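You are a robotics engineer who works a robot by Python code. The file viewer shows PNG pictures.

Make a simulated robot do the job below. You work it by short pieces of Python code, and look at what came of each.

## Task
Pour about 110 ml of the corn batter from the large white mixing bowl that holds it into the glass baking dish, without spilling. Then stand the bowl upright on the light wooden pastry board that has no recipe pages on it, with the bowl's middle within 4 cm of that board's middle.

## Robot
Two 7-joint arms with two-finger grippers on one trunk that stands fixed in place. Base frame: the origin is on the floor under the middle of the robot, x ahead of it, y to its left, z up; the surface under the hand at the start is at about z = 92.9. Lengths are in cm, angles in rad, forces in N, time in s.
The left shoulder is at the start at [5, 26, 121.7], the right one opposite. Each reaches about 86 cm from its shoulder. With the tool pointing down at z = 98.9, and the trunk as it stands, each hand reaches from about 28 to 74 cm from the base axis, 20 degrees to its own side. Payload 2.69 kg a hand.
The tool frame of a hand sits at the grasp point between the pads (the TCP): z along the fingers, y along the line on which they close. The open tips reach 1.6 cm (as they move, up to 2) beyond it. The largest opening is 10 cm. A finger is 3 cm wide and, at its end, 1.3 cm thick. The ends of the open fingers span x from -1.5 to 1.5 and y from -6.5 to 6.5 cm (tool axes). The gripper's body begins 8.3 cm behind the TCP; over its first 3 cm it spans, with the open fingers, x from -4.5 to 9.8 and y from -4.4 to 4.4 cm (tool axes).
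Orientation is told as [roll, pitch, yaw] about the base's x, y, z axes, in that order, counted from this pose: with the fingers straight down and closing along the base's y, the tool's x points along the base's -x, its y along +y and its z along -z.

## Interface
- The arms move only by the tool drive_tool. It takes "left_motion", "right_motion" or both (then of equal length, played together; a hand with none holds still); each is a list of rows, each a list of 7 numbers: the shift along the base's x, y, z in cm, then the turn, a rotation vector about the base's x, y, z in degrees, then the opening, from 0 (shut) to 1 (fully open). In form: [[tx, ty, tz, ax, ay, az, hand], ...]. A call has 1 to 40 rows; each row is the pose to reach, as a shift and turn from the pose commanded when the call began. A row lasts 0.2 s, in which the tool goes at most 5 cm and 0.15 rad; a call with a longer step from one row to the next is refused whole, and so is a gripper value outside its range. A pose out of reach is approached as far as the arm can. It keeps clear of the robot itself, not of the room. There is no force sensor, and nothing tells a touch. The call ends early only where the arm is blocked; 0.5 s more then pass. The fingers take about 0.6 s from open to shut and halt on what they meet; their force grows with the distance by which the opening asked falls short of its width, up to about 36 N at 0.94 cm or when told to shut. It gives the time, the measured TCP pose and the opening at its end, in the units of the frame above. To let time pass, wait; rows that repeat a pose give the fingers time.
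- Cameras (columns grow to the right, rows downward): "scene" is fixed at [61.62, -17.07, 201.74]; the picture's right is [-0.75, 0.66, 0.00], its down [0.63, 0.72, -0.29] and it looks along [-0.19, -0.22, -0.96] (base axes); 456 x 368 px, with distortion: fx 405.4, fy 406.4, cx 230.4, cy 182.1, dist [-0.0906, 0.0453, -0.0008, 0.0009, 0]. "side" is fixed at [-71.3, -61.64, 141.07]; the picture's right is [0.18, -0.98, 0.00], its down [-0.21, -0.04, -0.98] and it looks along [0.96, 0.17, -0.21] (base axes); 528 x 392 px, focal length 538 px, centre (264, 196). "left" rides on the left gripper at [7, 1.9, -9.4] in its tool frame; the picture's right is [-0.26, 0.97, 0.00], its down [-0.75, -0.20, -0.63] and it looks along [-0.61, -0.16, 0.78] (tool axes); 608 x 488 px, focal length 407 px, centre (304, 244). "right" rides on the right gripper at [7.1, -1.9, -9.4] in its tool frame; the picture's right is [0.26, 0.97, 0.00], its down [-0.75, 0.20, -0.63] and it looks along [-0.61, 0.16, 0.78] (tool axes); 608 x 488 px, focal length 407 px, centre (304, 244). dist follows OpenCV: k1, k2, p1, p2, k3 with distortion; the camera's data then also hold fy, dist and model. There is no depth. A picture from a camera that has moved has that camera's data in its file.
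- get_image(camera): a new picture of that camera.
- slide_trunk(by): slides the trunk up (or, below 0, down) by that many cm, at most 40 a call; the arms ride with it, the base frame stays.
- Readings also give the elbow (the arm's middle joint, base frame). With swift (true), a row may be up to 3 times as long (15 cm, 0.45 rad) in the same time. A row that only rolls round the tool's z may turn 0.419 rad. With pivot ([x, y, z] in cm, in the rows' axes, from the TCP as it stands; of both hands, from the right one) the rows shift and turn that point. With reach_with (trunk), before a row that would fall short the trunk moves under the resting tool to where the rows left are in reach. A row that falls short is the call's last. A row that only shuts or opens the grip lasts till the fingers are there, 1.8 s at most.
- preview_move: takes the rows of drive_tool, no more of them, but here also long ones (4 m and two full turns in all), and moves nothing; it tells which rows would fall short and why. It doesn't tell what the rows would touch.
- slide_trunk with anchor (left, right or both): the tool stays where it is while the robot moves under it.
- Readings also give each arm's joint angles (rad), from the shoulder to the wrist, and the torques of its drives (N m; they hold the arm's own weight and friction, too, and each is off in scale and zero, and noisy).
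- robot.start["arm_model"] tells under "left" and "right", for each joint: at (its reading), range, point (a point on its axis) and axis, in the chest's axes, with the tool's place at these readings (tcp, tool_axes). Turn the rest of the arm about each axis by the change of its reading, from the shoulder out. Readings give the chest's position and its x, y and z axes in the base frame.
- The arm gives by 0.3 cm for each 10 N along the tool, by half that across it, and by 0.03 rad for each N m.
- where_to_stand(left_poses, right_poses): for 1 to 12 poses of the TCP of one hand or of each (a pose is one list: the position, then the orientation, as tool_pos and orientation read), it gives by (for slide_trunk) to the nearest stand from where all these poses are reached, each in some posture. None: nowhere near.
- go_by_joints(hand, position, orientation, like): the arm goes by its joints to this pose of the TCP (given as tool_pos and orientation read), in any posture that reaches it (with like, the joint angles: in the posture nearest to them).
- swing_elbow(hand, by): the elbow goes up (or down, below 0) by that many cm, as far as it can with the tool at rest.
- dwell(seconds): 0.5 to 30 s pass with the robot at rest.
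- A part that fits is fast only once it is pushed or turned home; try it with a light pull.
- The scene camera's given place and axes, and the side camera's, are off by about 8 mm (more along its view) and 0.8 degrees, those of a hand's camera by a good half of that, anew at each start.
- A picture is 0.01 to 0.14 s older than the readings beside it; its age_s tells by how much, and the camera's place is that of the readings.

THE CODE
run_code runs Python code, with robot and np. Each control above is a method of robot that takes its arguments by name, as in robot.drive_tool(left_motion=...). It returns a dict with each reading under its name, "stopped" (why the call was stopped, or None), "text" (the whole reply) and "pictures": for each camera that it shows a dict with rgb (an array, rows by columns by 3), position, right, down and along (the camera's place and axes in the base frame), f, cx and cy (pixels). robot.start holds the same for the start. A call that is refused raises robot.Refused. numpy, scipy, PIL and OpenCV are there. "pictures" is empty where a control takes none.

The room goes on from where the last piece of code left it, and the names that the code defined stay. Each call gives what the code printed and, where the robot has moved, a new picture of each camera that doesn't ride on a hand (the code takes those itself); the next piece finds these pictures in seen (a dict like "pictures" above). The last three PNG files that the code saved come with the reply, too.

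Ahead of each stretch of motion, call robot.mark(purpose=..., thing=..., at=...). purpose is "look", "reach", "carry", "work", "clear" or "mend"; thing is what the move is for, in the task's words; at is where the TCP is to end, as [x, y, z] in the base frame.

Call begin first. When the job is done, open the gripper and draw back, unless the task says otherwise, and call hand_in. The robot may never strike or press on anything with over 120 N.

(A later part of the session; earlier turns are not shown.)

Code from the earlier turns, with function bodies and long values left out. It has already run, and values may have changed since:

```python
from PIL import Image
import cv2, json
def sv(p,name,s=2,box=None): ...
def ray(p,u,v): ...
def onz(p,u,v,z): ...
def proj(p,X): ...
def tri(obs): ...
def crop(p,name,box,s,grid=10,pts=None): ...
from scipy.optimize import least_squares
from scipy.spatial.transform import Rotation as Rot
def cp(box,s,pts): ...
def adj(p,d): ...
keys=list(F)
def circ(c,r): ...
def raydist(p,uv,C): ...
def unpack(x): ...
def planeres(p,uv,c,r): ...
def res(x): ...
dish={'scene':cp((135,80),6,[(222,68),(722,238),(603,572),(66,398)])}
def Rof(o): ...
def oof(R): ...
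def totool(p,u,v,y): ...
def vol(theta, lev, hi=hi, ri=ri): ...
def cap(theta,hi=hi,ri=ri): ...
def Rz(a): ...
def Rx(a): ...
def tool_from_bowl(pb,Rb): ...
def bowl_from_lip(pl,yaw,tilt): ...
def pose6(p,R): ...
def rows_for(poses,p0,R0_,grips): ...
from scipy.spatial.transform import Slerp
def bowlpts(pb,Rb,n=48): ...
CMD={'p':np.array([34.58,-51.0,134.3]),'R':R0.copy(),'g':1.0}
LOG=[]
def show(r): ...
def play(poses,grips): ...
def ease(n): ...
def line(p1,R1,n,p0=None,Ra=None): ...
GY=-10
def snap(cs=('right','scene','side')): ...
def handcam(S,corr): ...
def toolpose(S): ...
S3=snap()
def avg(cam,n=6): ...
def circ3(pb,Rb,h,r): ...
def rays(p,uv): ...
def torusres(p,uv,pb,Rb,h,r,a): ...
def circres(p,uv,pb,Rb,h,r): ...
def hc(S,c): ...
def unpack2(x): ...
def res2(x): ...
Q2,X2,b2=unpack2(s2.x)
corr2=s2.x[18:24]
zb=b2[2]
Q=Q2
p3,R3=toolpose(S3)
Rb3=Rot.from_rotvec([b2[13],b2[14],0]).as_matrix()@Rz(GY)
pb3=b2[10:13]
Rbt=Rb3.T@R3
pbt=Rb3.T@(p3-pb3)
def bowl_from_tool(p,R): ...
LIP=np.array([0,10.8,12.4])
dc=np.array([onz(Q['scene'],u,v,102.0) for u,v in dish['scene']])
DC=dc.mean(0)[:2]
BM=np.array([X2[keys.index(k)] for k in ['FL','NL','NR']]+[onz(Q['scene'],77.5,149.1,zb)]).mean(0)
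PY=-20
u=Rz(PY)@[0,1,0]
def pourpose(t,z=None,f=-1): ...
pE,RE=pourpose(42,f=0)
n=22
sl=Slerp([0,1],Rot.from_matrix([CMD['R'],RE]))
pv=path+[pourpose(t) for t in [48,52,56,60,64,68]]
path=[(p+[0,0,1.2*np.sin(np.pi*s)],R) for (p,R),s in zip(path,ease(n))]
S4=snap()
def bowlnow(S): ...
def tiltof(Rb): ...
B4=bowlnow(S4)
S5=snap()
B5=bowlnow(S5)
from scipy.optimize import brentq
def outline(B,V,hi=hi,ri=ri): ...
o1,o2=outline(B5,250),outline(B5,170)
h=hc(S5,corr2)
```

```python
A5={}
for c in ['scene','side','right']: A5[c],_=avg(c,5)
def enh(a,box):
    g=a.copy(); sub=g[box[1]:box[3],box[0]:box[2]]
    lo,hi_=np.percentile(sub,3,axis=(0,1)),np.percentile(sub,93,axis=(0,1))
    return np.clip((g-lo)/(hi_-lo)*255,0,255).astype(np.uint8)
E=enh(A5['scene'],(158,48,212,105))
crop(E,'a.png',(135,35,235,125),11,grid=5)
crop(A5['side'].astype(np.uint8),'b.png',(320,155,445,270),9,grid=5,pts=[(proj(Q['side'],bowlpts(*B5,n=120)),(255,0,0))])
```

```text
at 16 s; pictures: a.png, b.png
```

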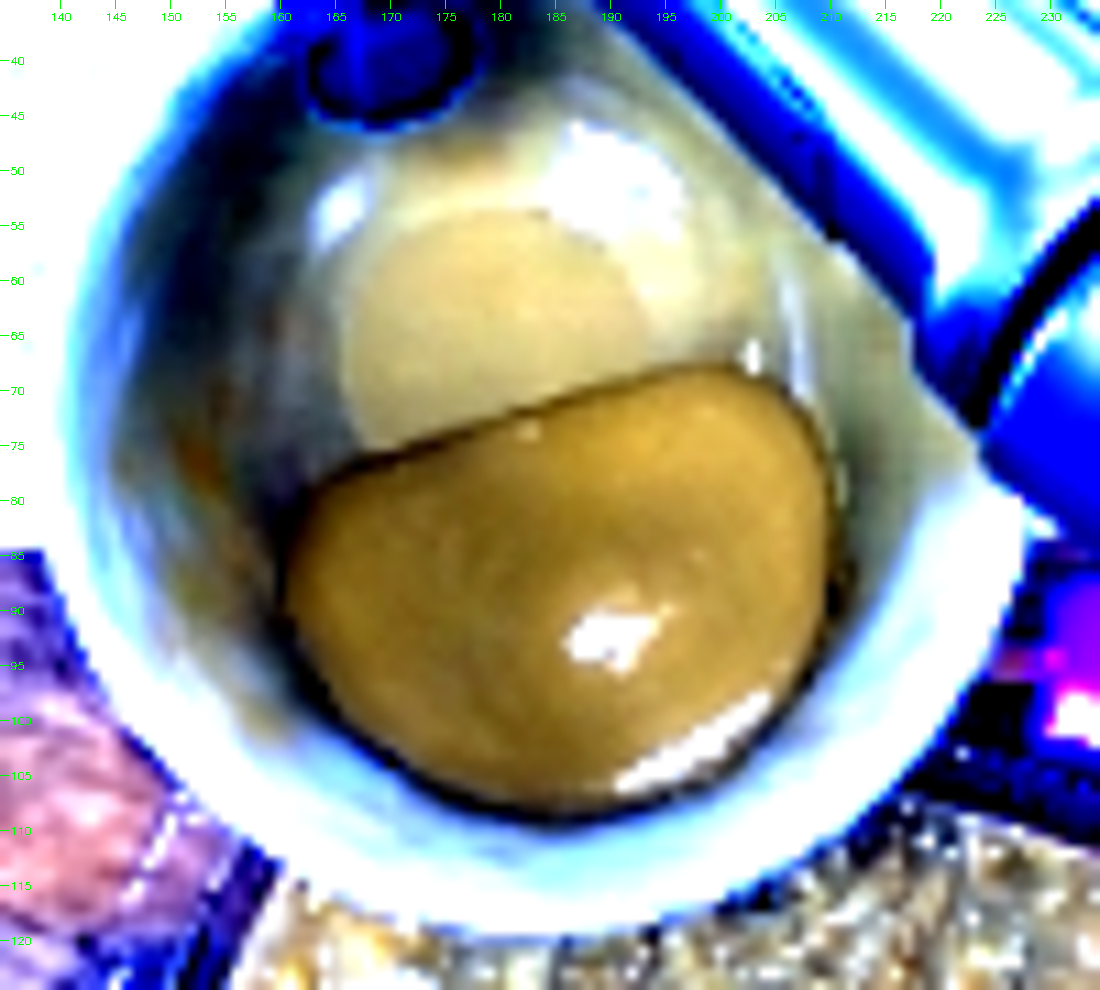

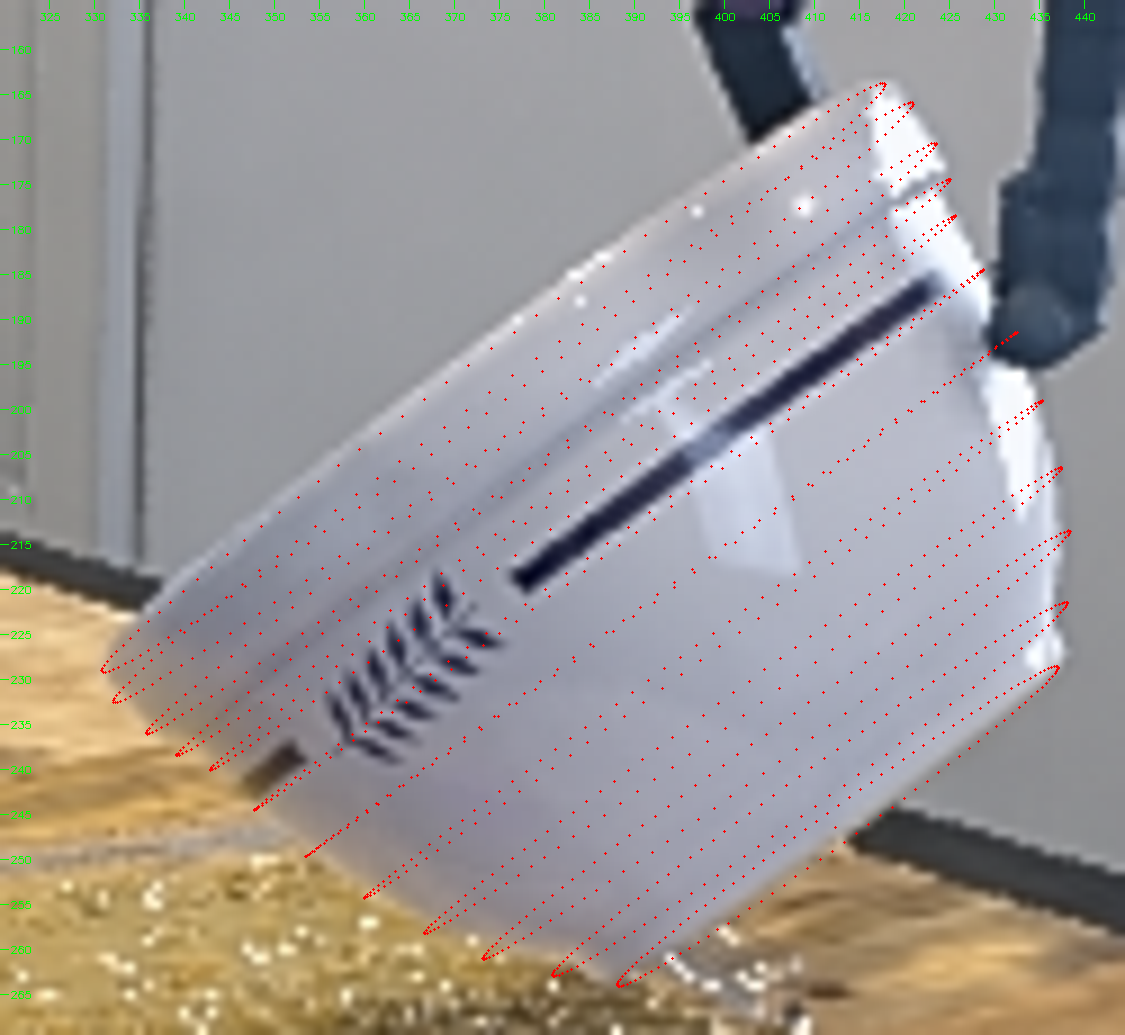

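```python
from scipy.ndimage import map_coordinates, gaussian_filter, gaussian_filter1d
ho=np.array([0,0,.5,1,2.2,3.4,4.8,6.3,7.8,9.1,9.8,10.6,11.6,12.4]); ro=np.array([0,6.0,6.1,6.55,7.6,8.45,9.17,9.7,10.05,10.25,10.5,10.9,11.05,10.85])
def mkprof(h0=0.9,dr=0):
    h=np.array([h0,h0+.001,h0+.45*(2.9-h0)/2,h0+1.1*(2.9-h0)/2,2.9,3.6,4.8,6.3,7.8,9.1,10.6,11.6,12.1,12.45])
    r=np.array([0,3.9,5.1,6.15,7.15,7.65,8.33,8.88,9.25,9.5,9.8,10.05,10.25,10.7]); r[4:-1]+=dr
    return h,r
hi,ri=mkprof()
def hit(p,uv,B,prof):
    pb,Rb=B; o,D=rays(p,uv); o=Rb.T@(o-pb); D=D@Rb; out=[]
    for d in D:
        hs=np.linspace(12.45,prof[0][0],1200); t=(hs-o[2])/d[2]; Pp=o+t[:,None]*d
        ins=np.hypot(Pp[:,0],Pp[:,1])<np.interp(hs,*prof); ins[-1]=False
        i=np.argmin(ins); out.append(Pp[i])
    return np.array(out)@Rb.T+pb
gx,gy,gz=np.meshgrid(np.arange(-11,11,.2)+.1,np.arange(-11,11,.2)+.1,np.arange(0.5,12.45,.1)+.05,indexing='ij')
def vox(prof):
    m=np.hypot(gx,gy)<np.interp(gz,*prof,left=0); return np.stack([gx[m],gy[m],gz[m]],1)
VX=vox((hi,ri))
def volplane(B,W,VX=VX,d=0):
    c=W.mean(0); A=np.c_[np.ones(len(W)),W[:,:2]-c[:2]]; k=np.linalg.lstsq(A,W[:,2],rcond=None)[0]
    Z=VX@B[1].T+B[0]; top=k[0]+(Z[:,:2]-c[:2])@k[1:]
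    V=(Z[:,2]<top+d).sum()*.004; Ar=((Z[:,2]<top+.1).sum()-(Z[:,2]<top-.1).sum())*.004/.2
    return V,Ar,k,(A@k-W[:,2]).std()
def trace(img,init,w=3,n=48):
    c=init.mean(0); ang=np.arctan2(*(init-c).T[::-1]); rad=np.linalg.norm(init-c,axis=1)
    G=gaussian_filter(np.log(img[...,0]+img[...,1]+1.),.5); out=[]
    for a in np.linspace(-np.pi,np.pi,n,endpoint=False):
        r0=np.interp(a,ang,rad,period=2*np.pi); rs=np.arange(r0-w,r0+w,.1); e=np.array([np.cos(a),np.sin(a)])
        def f(rs): return np.mean([map_coordinates(G,[c[1]+rs*np.sin(a+da),c[0]+rs*np.cos(a+da)],order=3,prefilter=False) for da in (-.02,0,.02)],0)
        out.append(c+e*rs[np.argmin(f(rs))])
    return np.array(out)
# refine bowl pose vs scene rim (small in-plane shift)
def rimedge(img,p,B,a0,a1,n=30):
    C=circ3(*B,b2[3],b2[4]+.1); uv=proj(p,C); c=uv.mean(0); out=[];mod=[]
    G=img.astype(float)[...,2]
    for i in np.linspace(a0,a1,n):
        q=uv[int(i*4)%1440]; e=(q-c)/np.linalg.norm(q-c); rs=np.arange(-3,3,.1)
        v=map_coordinates(G,[q[1]+rs*e[1],q[0]+rs*e[0]],order=3); g=np.gradient(v); j=g.argmin()
        if g[j]<-1.5: out.append(np.r_[e,rs[j]])
    out=np.array(out); A=np.c_[out[:,:2],np.ones(len(out))]; 
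    k=least_squares(lambda k:np.r_[A@k-out[:,2],k[2]*1.],np.zeros(3),loss='soft_l1',f_scale=.3).x
    return k,len(out)
print(rimedge(A5['scene'],Q['scene'],B5,-10,170))
init=proj(Q['scene'],outline(B5,165,hi,ri)); T5=trace(A5['scene'],init)
for h0,dr in [(.9,0),(1.2,0),(.9,.2),(.9,-.2)]:
    pr=mkprof(h0,dr); W=hit(Q['scene'],T5,B5,pr); print(h0,dr,'Vstatic',round(vol(0,2.91,*pr)),volplane(B5,W,vox(pr)))
W=hit(Q['scene'],T5,B5,(hi,ri)); print((W[:,2]-W[:,2].mean()).round(2))
crop(A5['scene'].astype(np.uint8),'a.png',(135,35,235,125),11,grid=5,pts=[(T5,(255,0,0)),(proj(Q['scene'],circ3(*B5,.9,3.9)[::30]),(0,0,255))])
for a in range(50,78,2): print(a,round(cap(np.radians(a),hi,ri)),end=' | ')
```

```text
(array([-0.21793444, -0.84155172, -0.37929279]), 28)
0.9 0 Vstatic 221 (np.float64(158.024), np.float64(118.42), array([ 1.08773337e+02, -3.12430423e-02, -1.31351990e-02]), np.float64(0.22110444649679675))
1.2 0 Vstatic 189 (np.float64(155.348), np.float64(116.63999999999999), array([ 1.08863793e+02, -3.96520111e-02, -3.59643593e-02]), np.float64(0.17121276732202814))
0.9 0.2 Vstatic 225 (np.float64(147.616), np.float64(116.17999999999999), array([ 1.08589368e+02, -4.61071300e-02, -4.99417158e-02]), np.float64(0.20937374855547033))
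0.9 -0.2 Vstatic 217 (np.float64(168.964), np.float64(120.88000000000001), array([ 1.08972842e+02, -1.62917491e-02,  2.36904099e-02]), np.float64(0.24433923732207935))
[ 0.22  0.38  0.33 -0.01 -0.1  -0.12 -0.11 -0.11 -0.09 -0.08 -0.03 -0.08
 -0.11 -0.1  -0.09 -0.15 -0.11  0.2   0.26  0.48  0.34  0.77  0.78  0.36
  0.29  0.08  0.08  0.02 -0.08 -0.1  -0.16 -0.1  -0.16 -0.27 -0.3  -0.32
 -0.32 -0.34 -0.31 -0.33 -0.31 -0.32 -0.22 -0.03 -0.01  0.1   0.16  0.12]
50 274 | 52 228 | 54 186 | 56 149 | 58 116 | 60 87 | 62 63 | 64 42 | 66 26 | 68 14 | 70 5 | 72 1 | 74 0 | 76 0 |
at 16 s; pictures: a.png
```

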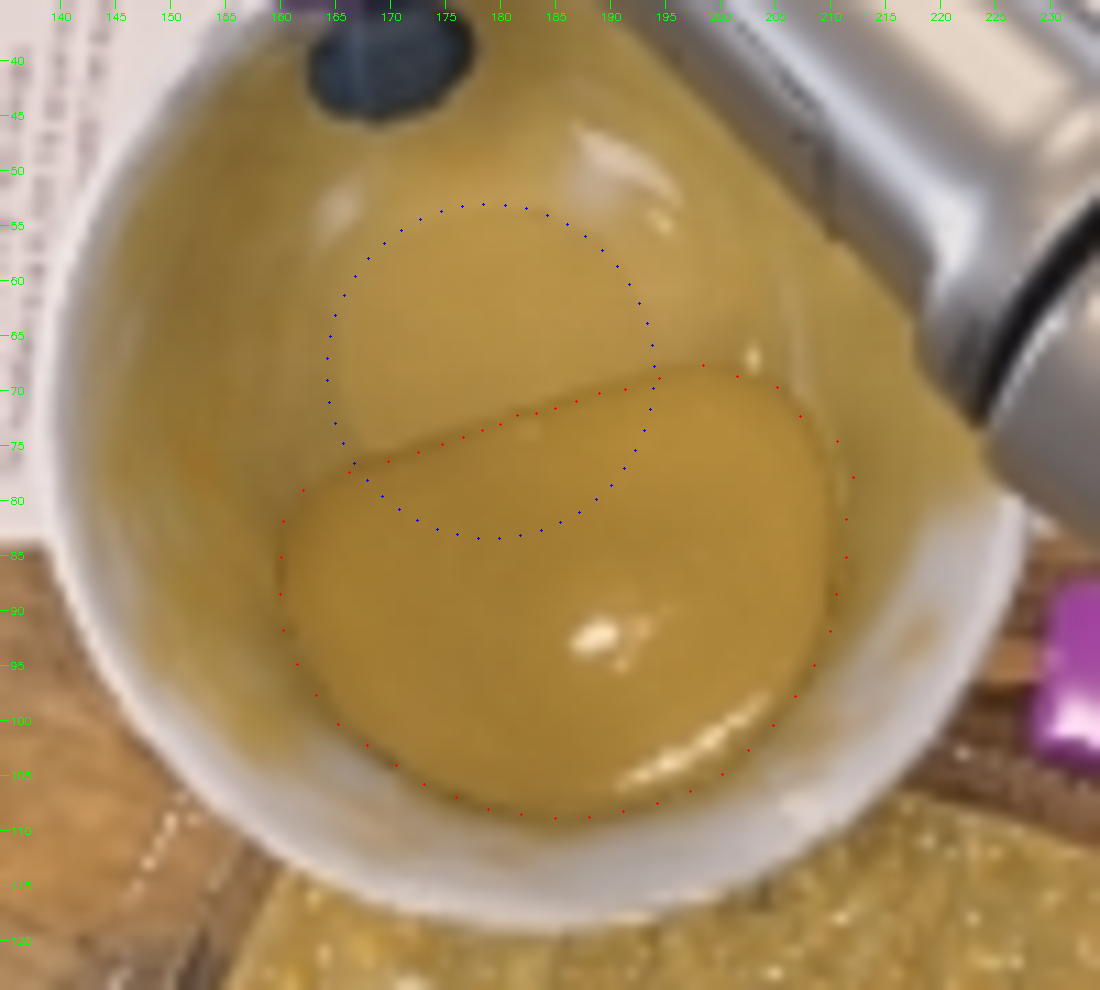

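```python
TILT=42.
def tiltpath(t0,t1,n,f0=-1,f1=-1):
    return [pourpose(t0+(t1-t0)*s,f=f0+(f1-f0)*s) for s in ease(n)]
robot.mark(purpose='work',thing='corn batter into the glass baking dish',at=pourpose(62)[0].round(1).tolist())
r=play(tiltpath(42,57,11,0,-1),0.0); TILT=57.
FR=[]
def rec():
    S=snap(); S['time']=LOG[-1]['time']; S['B']=bowlnow(S); FR.append(S); return S
def wait(t):
    r=robot.dwell(seconds=t); LOG.append(r); return r
rec()
for i in range(2): wait(1.0); rec()
def sheet(frs,name):
    rows=[]
    for S in frs:
        a=np.array(Image.fromarray(S['scene']['rgb']).crop((140,50,230,140)).resize((450,450),Image.BICUBIC))
        b_=np.array(Image.fromarray(S['side']['rgb']).crop((300,200,390,290)).resize((450,450),Image.BICUBIC))
        c=np.array(Image.fromarray(S['right']['rgb']).crop((428,140,608,410)).resize((300,450),Image.BICUBIC))
        im=np.hstack([a,b_,c]).copy(); cv2.putText(im,'t=%.1f tilt=%.1f'%(S['time'],tiltof(S['B'][1])),(5,20),0,.6,(255,0,0),2); rows.append(im)
    Image.fromarray(np.vstack(rows)).save(name)
sheet(FR,'a.png')
for S in FR: print(S['time'],tiltof(S['B'][1]),S['B'][0]+S['B'][1]@LIP,S['r']['right_joint torques'])
```

```text
t 18.6 stop None pos [35.24, -72.78, 122.65] ori [-0.484, 0.019, -0.362] gap 0.74 
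 q [1.972, 0.138, 1.445, 1.311, 0.984, 1.297, 2.009] tau [19.8, -7.6, -13.37, -4.17, -0.73, -0.96, -0.01] elbow [34.34, -32.41, 135.04] chest [0.1, -0.14, 122.32]
 cmd [ 35.04 -72.59 122.92] [-0.484  0.011 -0.361]
18.6 56.91249398699325 [ 39.68306411 -57.8123123  108.08454904] [19.8, -7.6, -13.37, -4.17, -0.73, -0.96, -0.01]
19.7 56.92283645233568 [ 39.97077025 -57.78893372 108.06712466] [19.39, -7.14, -13.22, -4.37, -0.77, -0.96, -0.01]
20.8 56.92095714632263 [ 39.97356453 -57.78892581 108.0783111 ] [19.14, -7.03, -13.36, -4.1, -0.78, -0.92, 0.03]
at 21 s; pictures: scene, side, a.png
```

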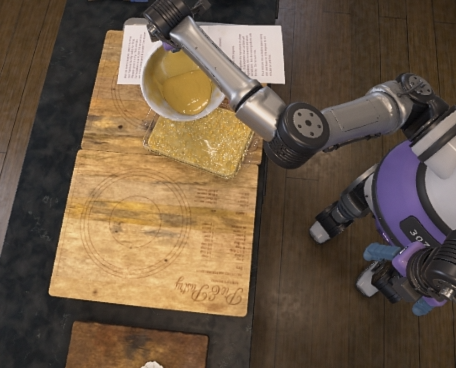

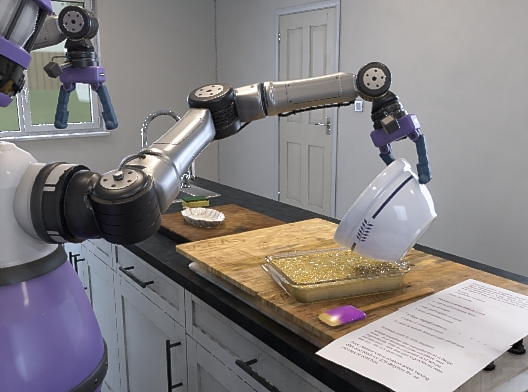

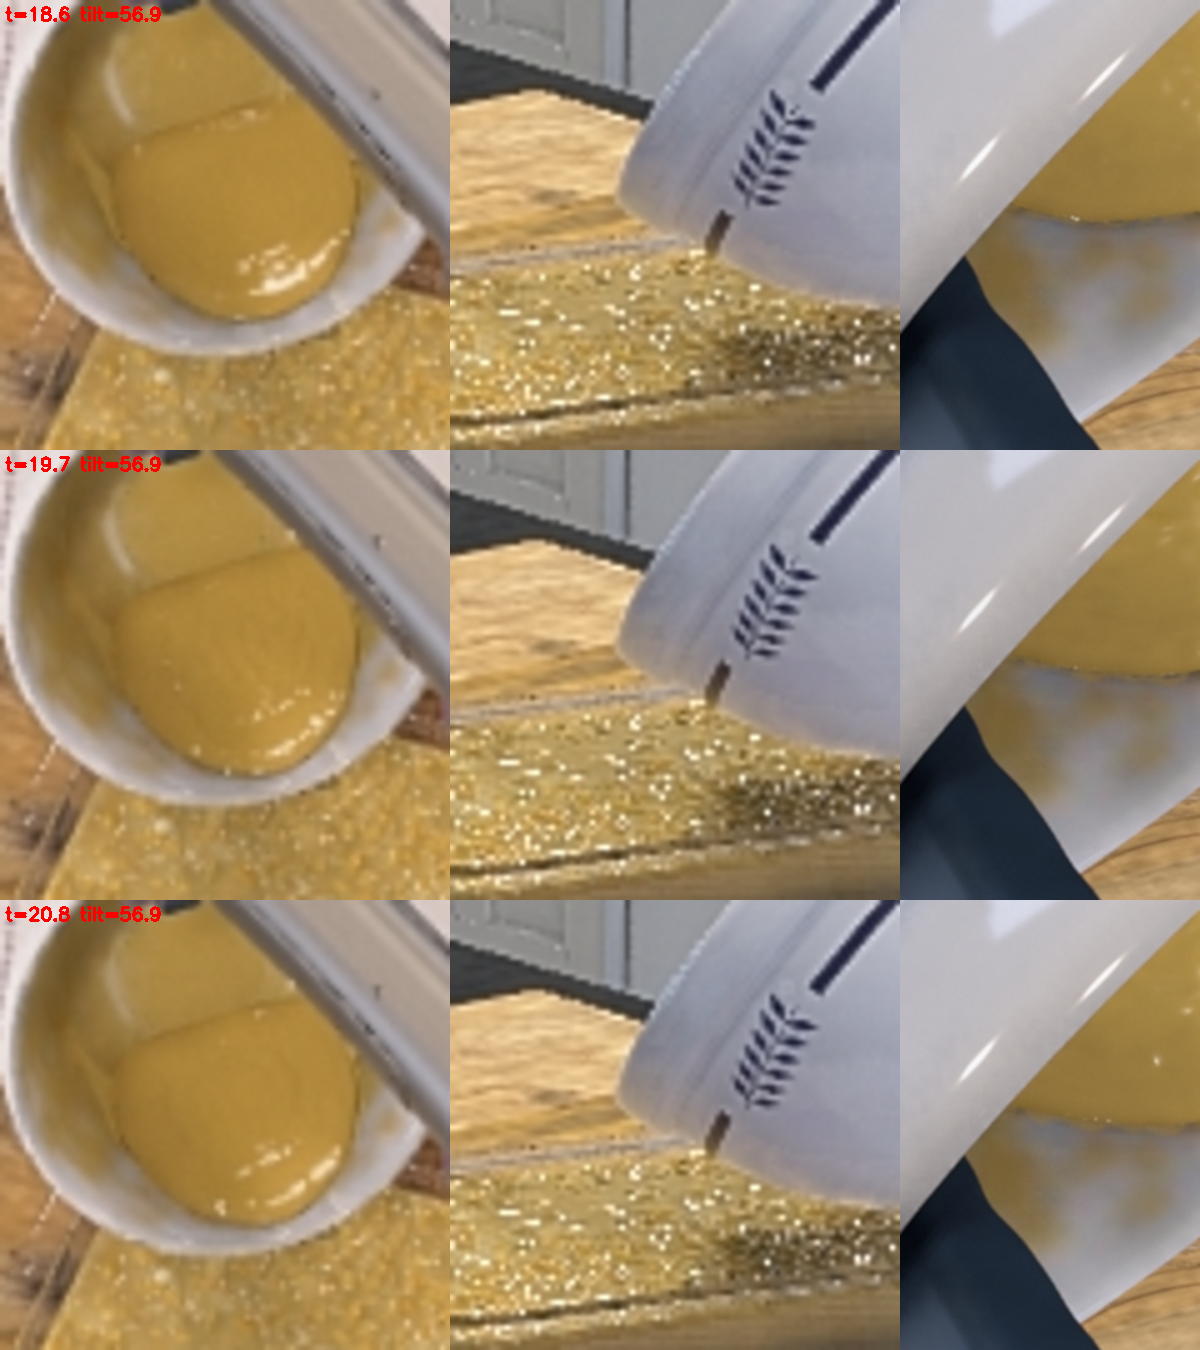

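```python
S6=rec(); B6=S6['B']
A6={}
for c in ['scene','right']: A6[c],_=avg(c,3)
print(rimedge(A6['scene'],Q['scene'],B6,20,170))
crop(A6['scene'].astype(np.uint8),'a.png',(135,40,235,130),11,grid=5,pts=[(proj(Q['scene'],outline(B6,130,hi,ri)),(255,0,0)),(proj(Q['scene'],circ3(*B6,.9,3.8)[::30]),(0,0,255)),(proj(Q['scene'],circ3(*B6,b2[3],b2[4]+.1)[::20]),(0,0,255))])
crop(enh(A6['scene'],(155,55,200,110)),'b.png',(135,40,235,130),11,grid=5)
h=hc(S6,corr2)
crop(A6['right'].astype(np.uint8),'c.png',(420,100,608,420),3.5,grid=20,pts=[(proj(h,outline(B6,V,hi,ri)),col) for V,col in [(160,(255,0,0)),(110,(0,0,255)),(60,(0,255,0))]])
```

```text
(array([ 0.59662696, -0.68092418, -0.42598168]), 25)
at 21 s; pictures: a.png, b.png, c.png
```

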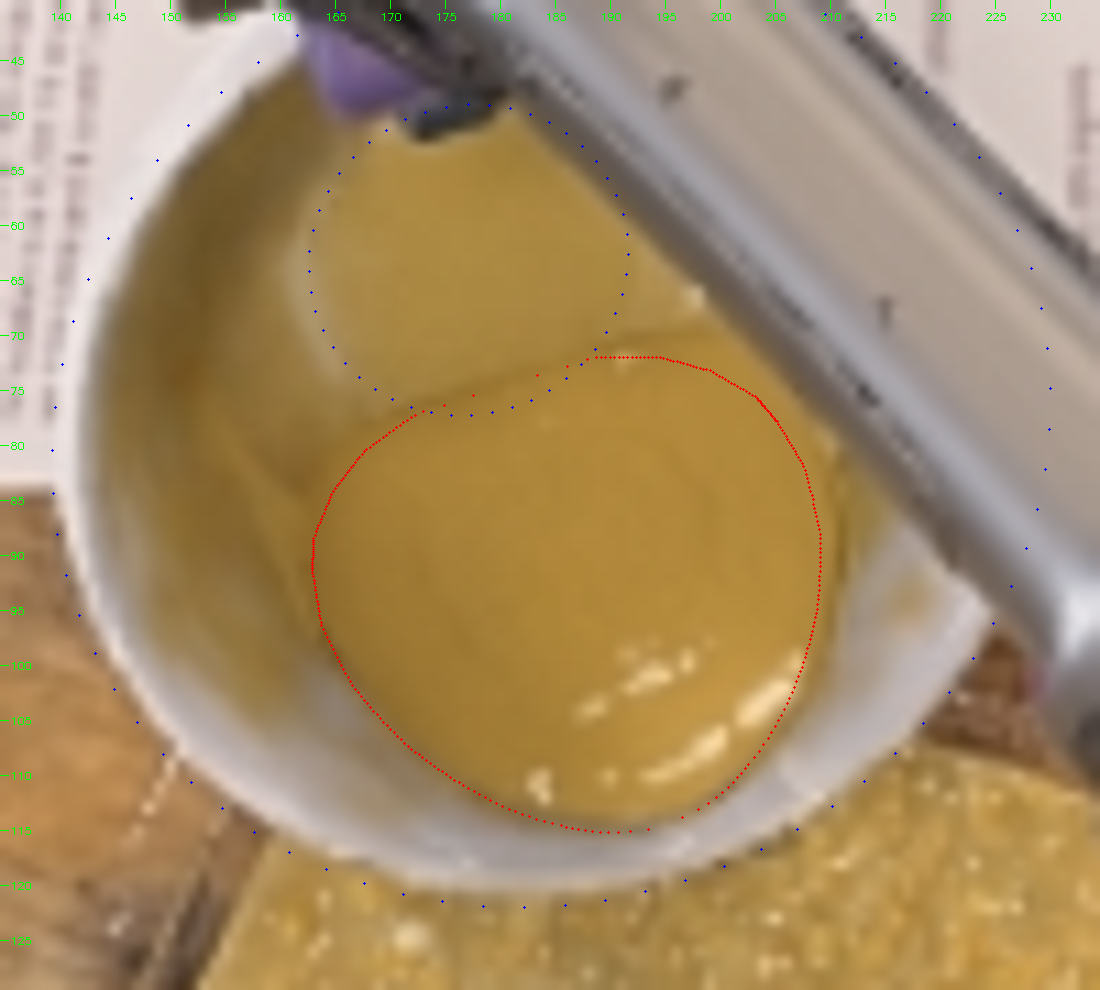

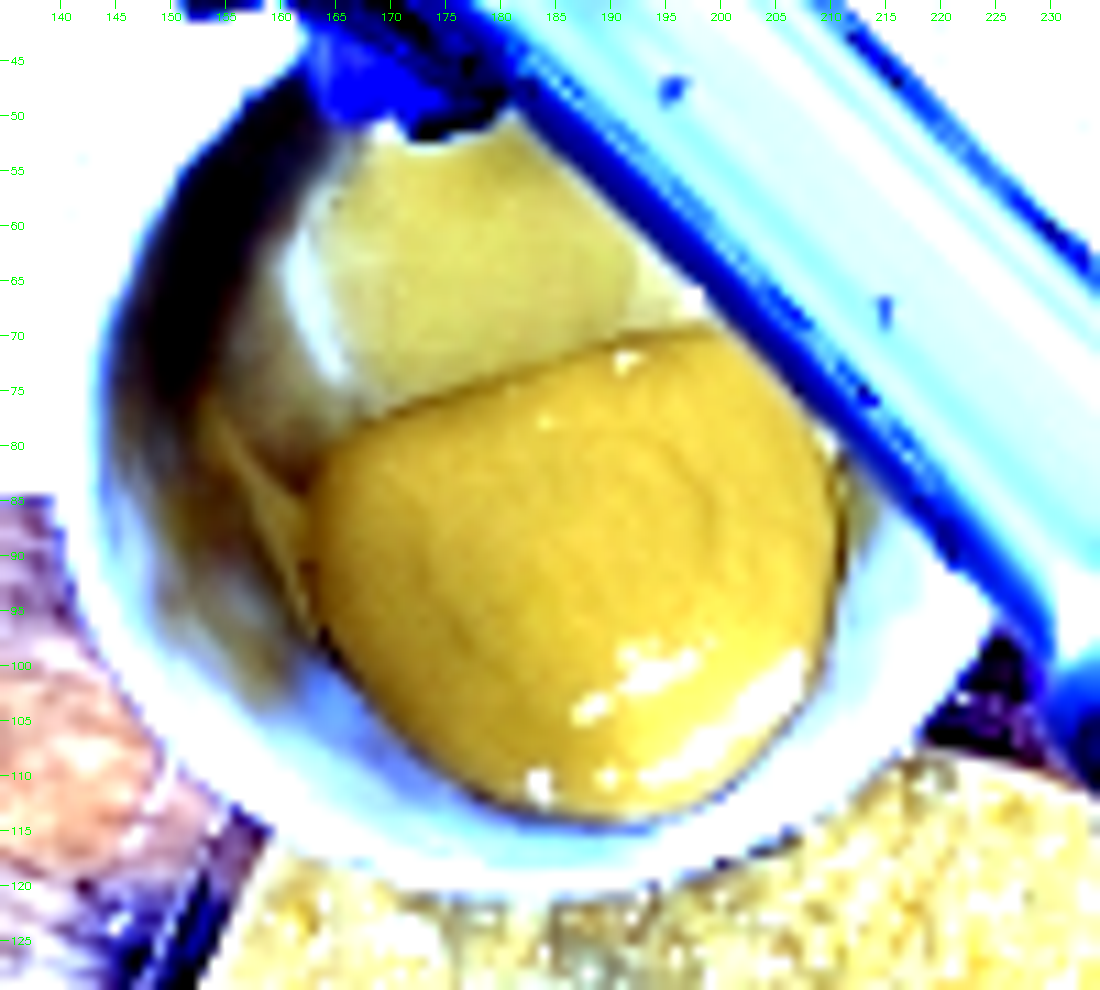

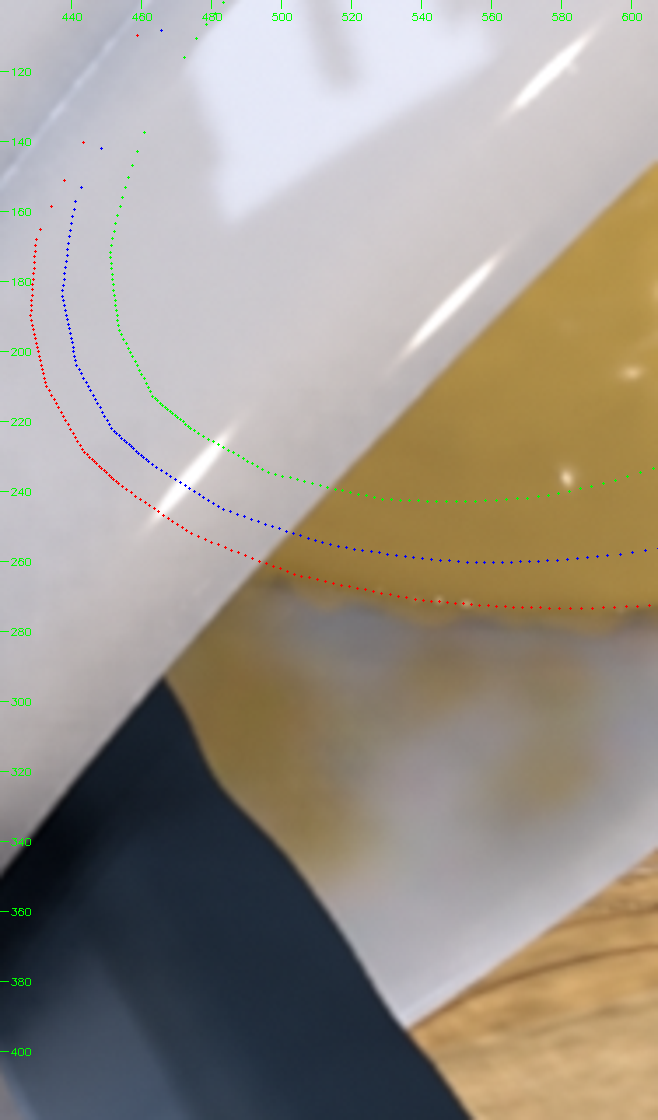

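```python
r=play(tiltpath(57,63,7),0.0); TILT=63.
n0=len(FR); rec()
for i in range(2): wait(1.0); rec()
sheet(FR[n0:],'a.png')
def gauge(S,name,Vs=(160,130,100,70,40)):
    h=hc(S,corr2); cols=[(255,0,0),(255,0,255),(0,0,255),(0,255,255),(0,255,0)]
    crop(S['right'],name,(450,150,608,360),5,grid=10,pts=[(proj(h,outline(S['B'],V,hi,ri)),c) for V,c in zip(Vs,cols)])
gauge(FR[-1],'b.png')
for S in FR[n0:]: print(S['time'],tiltof(S['B'][1]),S['B'][0]+S['B'][1]@LIP,S['r']['right_joint torques'])
```

```text
t 22.7 stop None pos [35.73, -71.43, 123.78] ori [-0.584, 0.01, -0.363] gap 0.74 
 q [1.929, 0.047, 1.408, 1.388, 0.981, 1.241, 2.021] tau [19.39, -6.55, -13.64, -3.65, -0.84, -1.37, 0.08] elbow [35.76, -29.48, 134.32] chest [0.08, -0.14, 122.32]
 cmd [ 35.59 -71.08 124.02] [-0.589  0.009 -0.362]
22.7 62.72326920571109 [ 39.90506157 -57.74419851 107.77785906] [19.39, -6.55, -13.64, -3.65, -0.84, -1.37, 0.08]
23.8 62.94210037952672 [ 39.90363044 -57.89354714 107.59937032] [19.99, -5.75, -13.89, -3.88, -1.0, -1.4, -0.02]
24.8 62.94602730328131 [ 39.90226056 -57.8943185  107.5986371 ] [19.62, -5.72, -14.19, -3.59, -0.97, -1.43, 0.0]
at 25 s; pictures: scene, side, a.png, b.png
```

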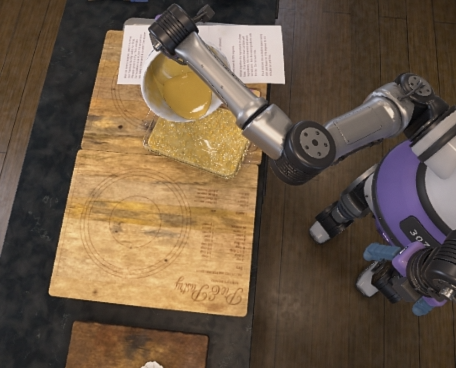

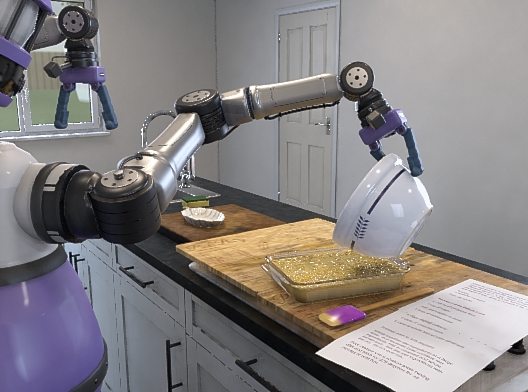

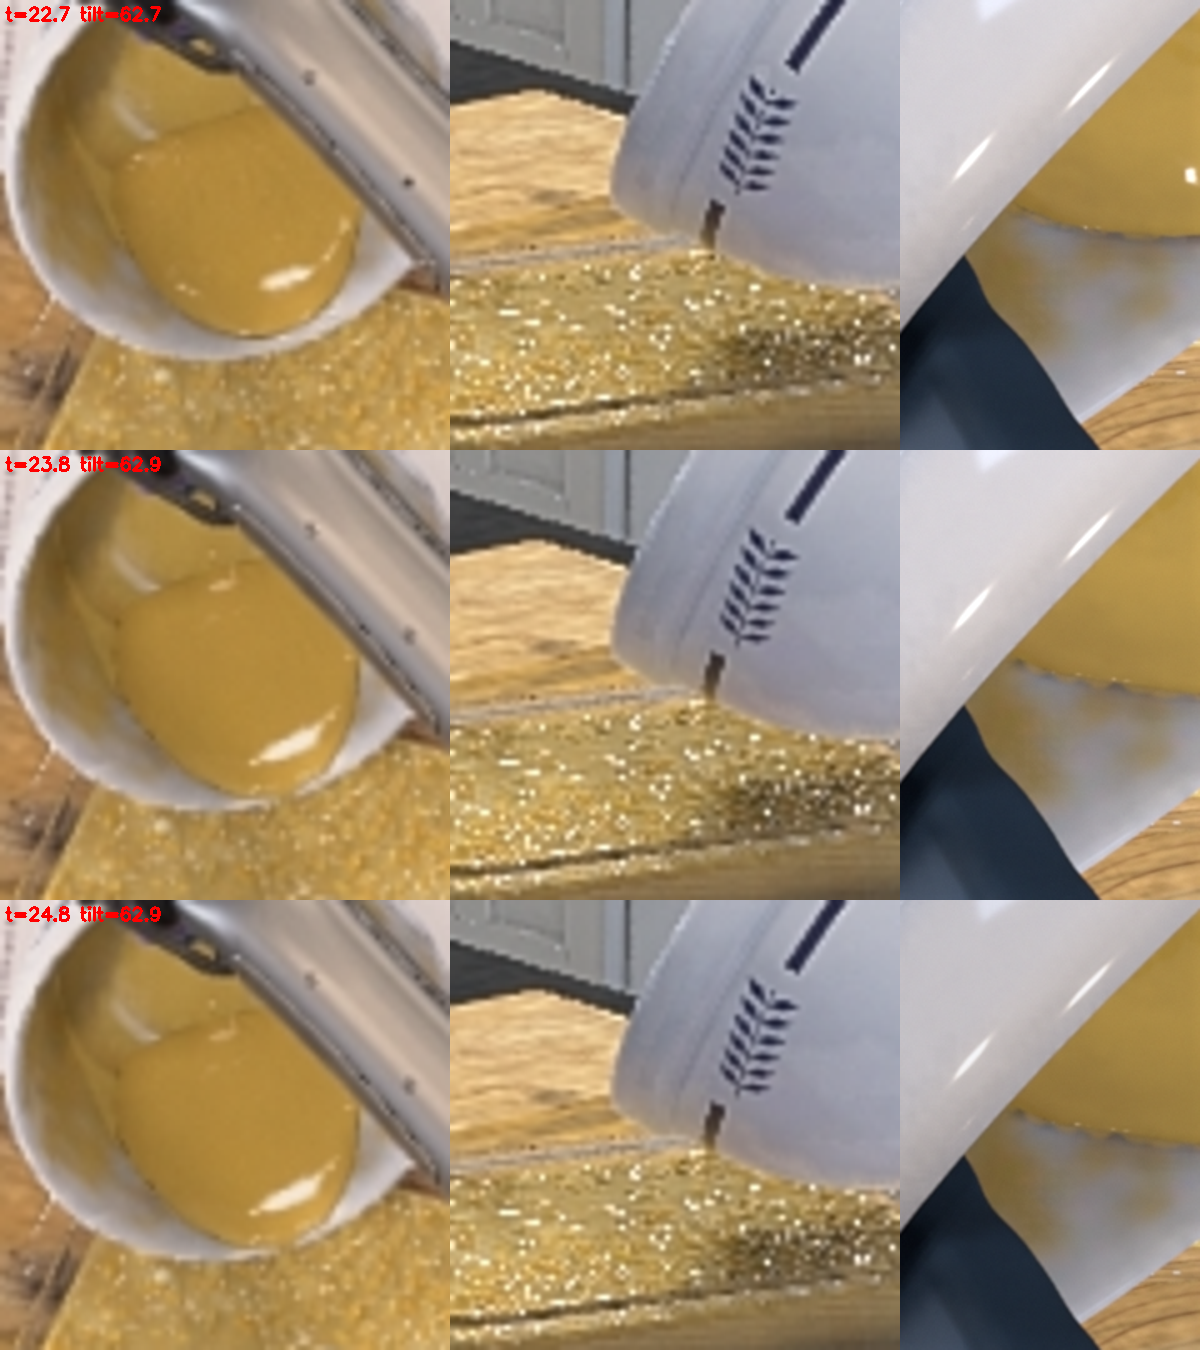

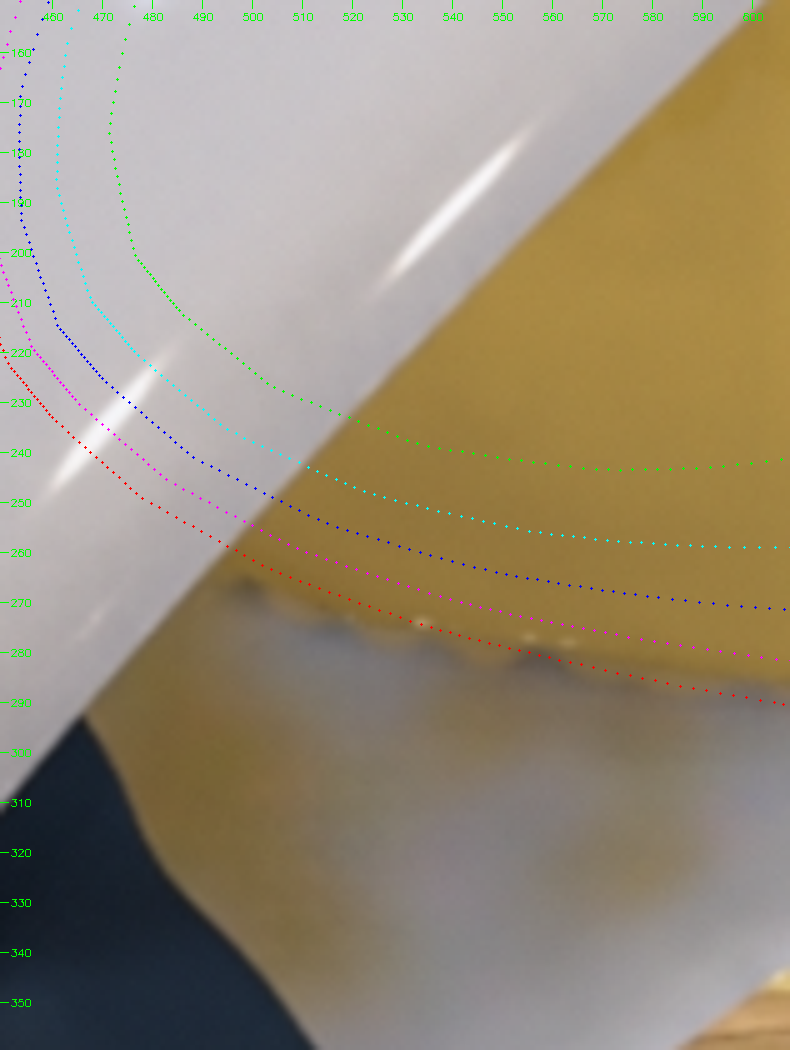

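```python
r=play(tiltpath(63,68,6),0.0); TILT=68.
n0=len(FR); rec()
for i in range(3): wait(.7); rec()
sheet(FR[n0:],'a.png')
gauge(FR[-1],'b.png')
for S in FR[n0:]: print(S['time'],tiltof(S['B'][1]),S['B'][0]+S['B'][1]@LIP,S['r']['right_joint torques'])
```

```text
t 26.9 stop None pos [36.21, -69.76, 124.83] ori [-0.672, 0.006, -0.363] gap 0.74 
 q [1.888, -0.031, 1.372, 1.45, 0.974, 1.199, 2.035] tau [19.8, -5.13, -14.38, -3.96, -1.13, -1.75, 0.07] elbow [36.02, -26.65, 132.93] chest [0.08, -0.12, 122.32]
 cmd [ 36.09 -69.7  124.92] [-0.676  0.008 -0.363]
26.9 67.71219659179611 [ 39.83720944 -57.63377393 107.67017097] [19.8, -5.13, -14.38, -3.96, -1.13, -1.75, 0.07]
27.6 67.72763943585178 [ 39.86811902 -57.66178885 107.62876507] [19.78, -5.23, -14.14, -3.49, -1.13, -1.7, -0.03]
28.3 67.73208282106242 [ 39.86954573 -57.65440586 107.6386793 ] [19.81, -5.12, -14.15, -3.59, -1.15, -1.78, 0.03]
29.0 67.73054155600285 [ 39.87070734 -57.66408861 107.63913005] [20.5, -4.66, -14.75, -3.54, -1.19, -1.69, -0.06]
at 29 s; pictures: scene, side, a.png, b.png
```

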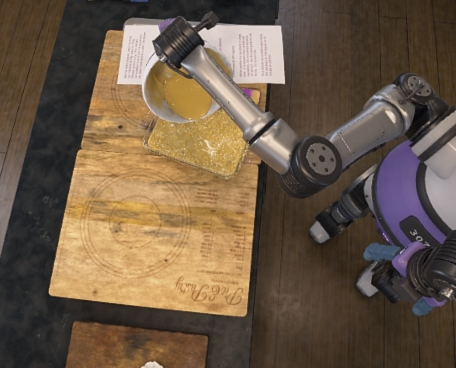

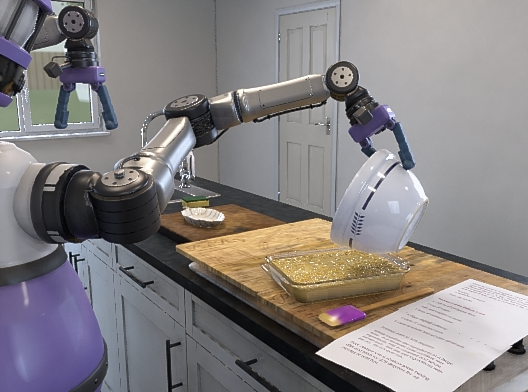

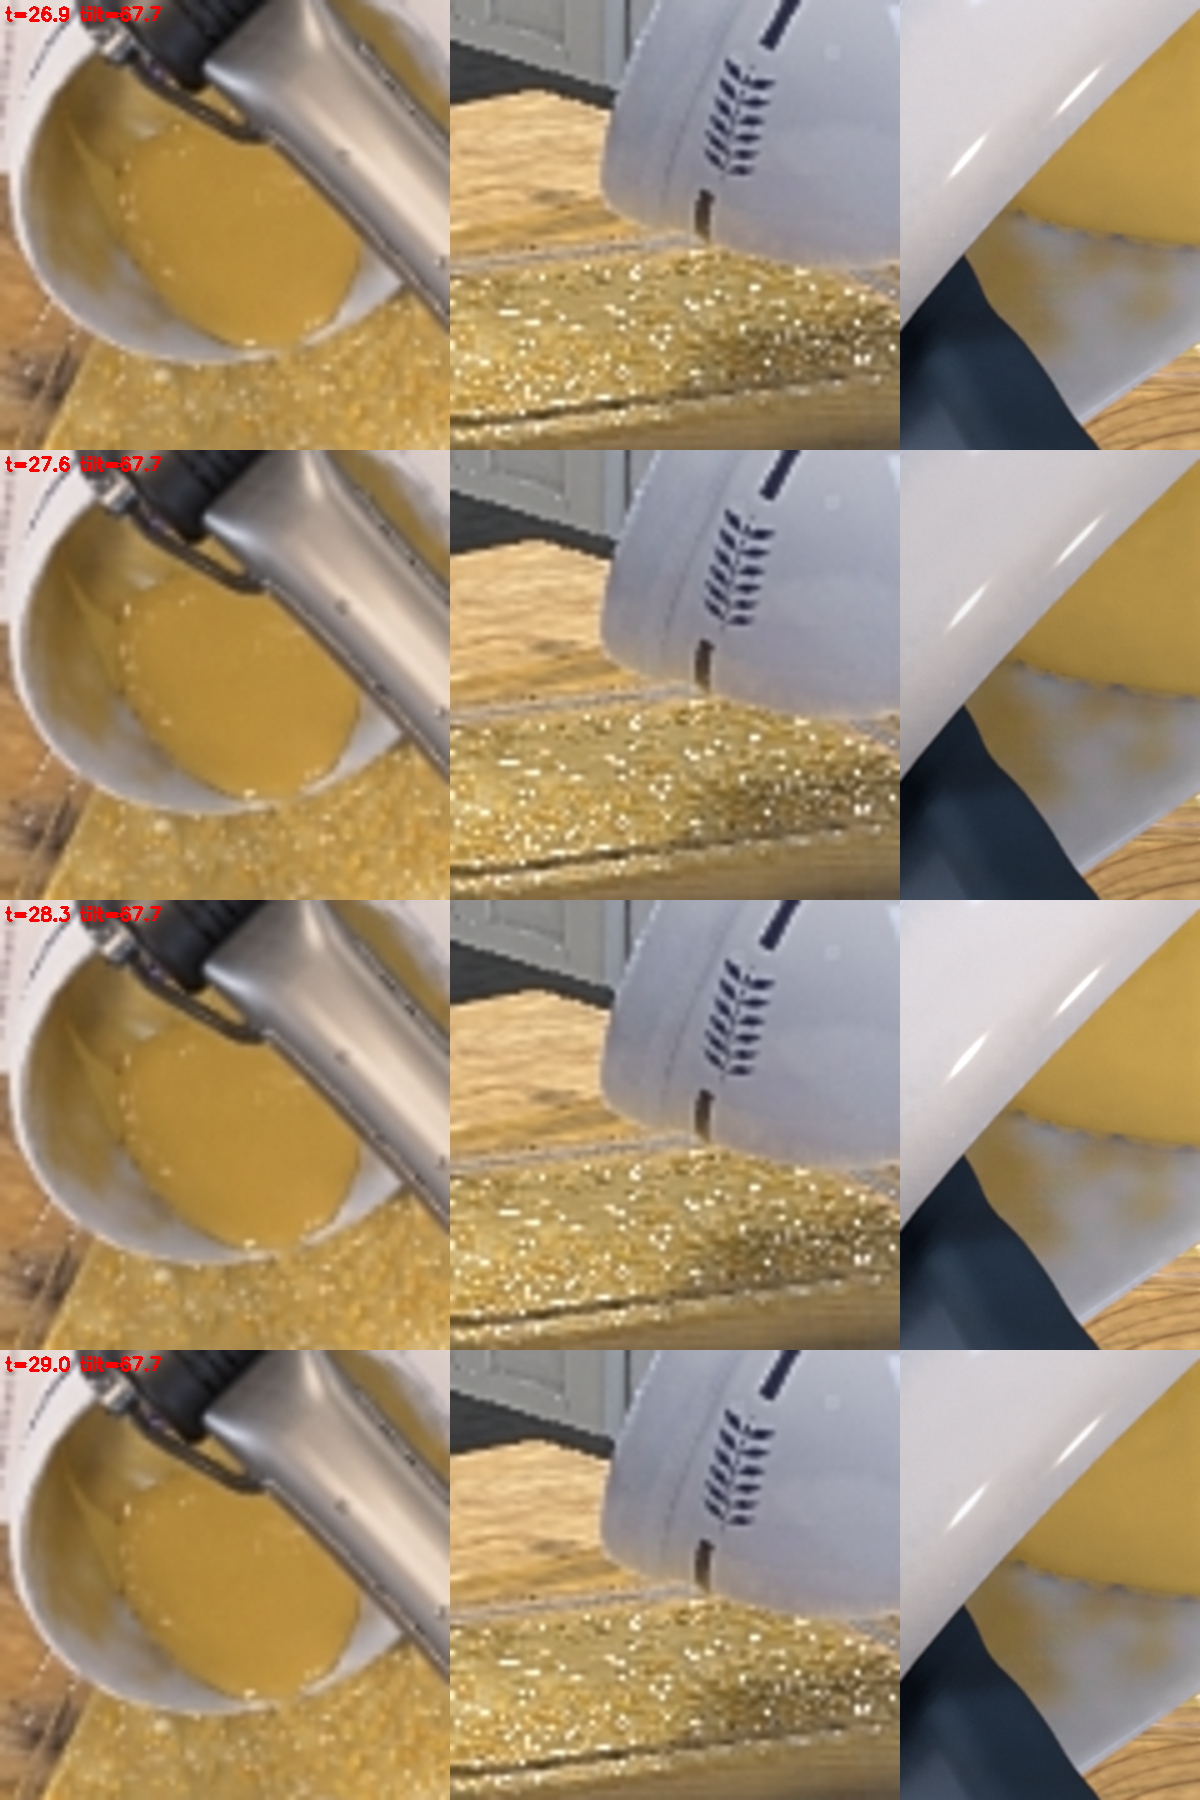

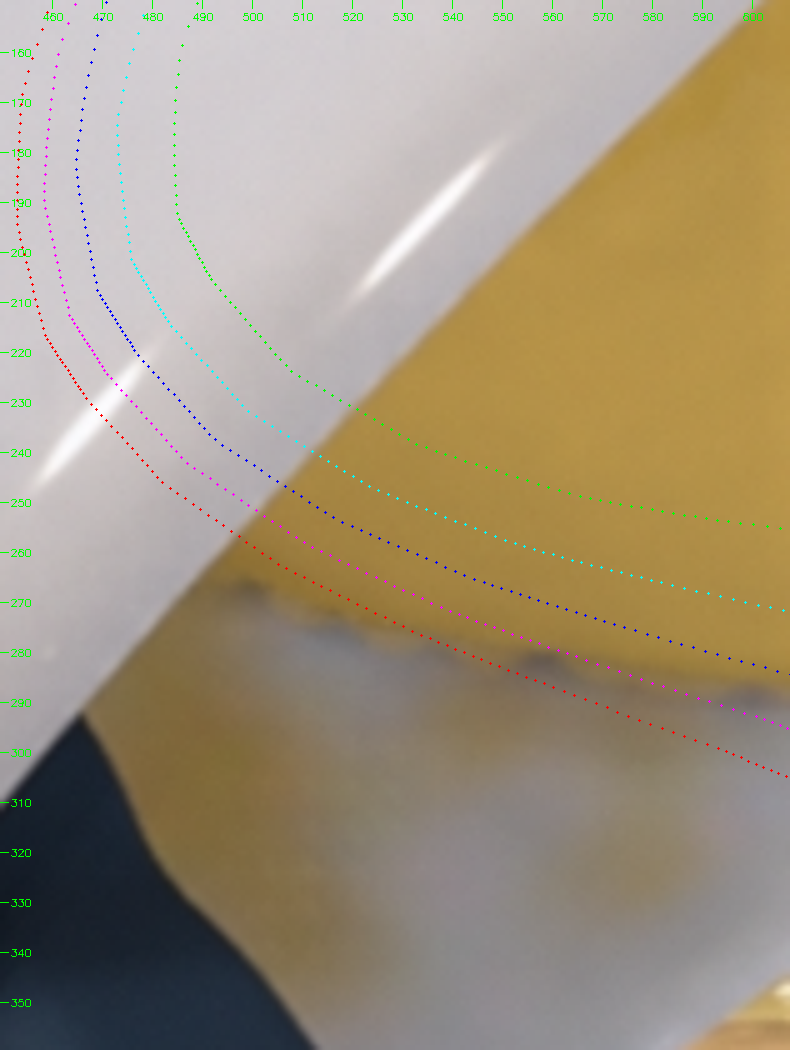

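```python
S7=rec(); A7={}
for c in ['scene','side','right']: A7[c],_=avg(c,4)
crop(A7['scene'].astype(np.uint8),'a.png',(135,55,235,145),11,grid=5)
crop(A7['side'].astype(np.uint8),'b.png',(260,205,420,310),8,grid=10)
d=np.clip(128+3*(A7['side']-A5['side']),0,255).astype(np.uint8)
crop(d,'c.png',(260,205,420,310),8,grid=10)
```

```text
at 29 s; pictures: a.png, b.png, c.png
```

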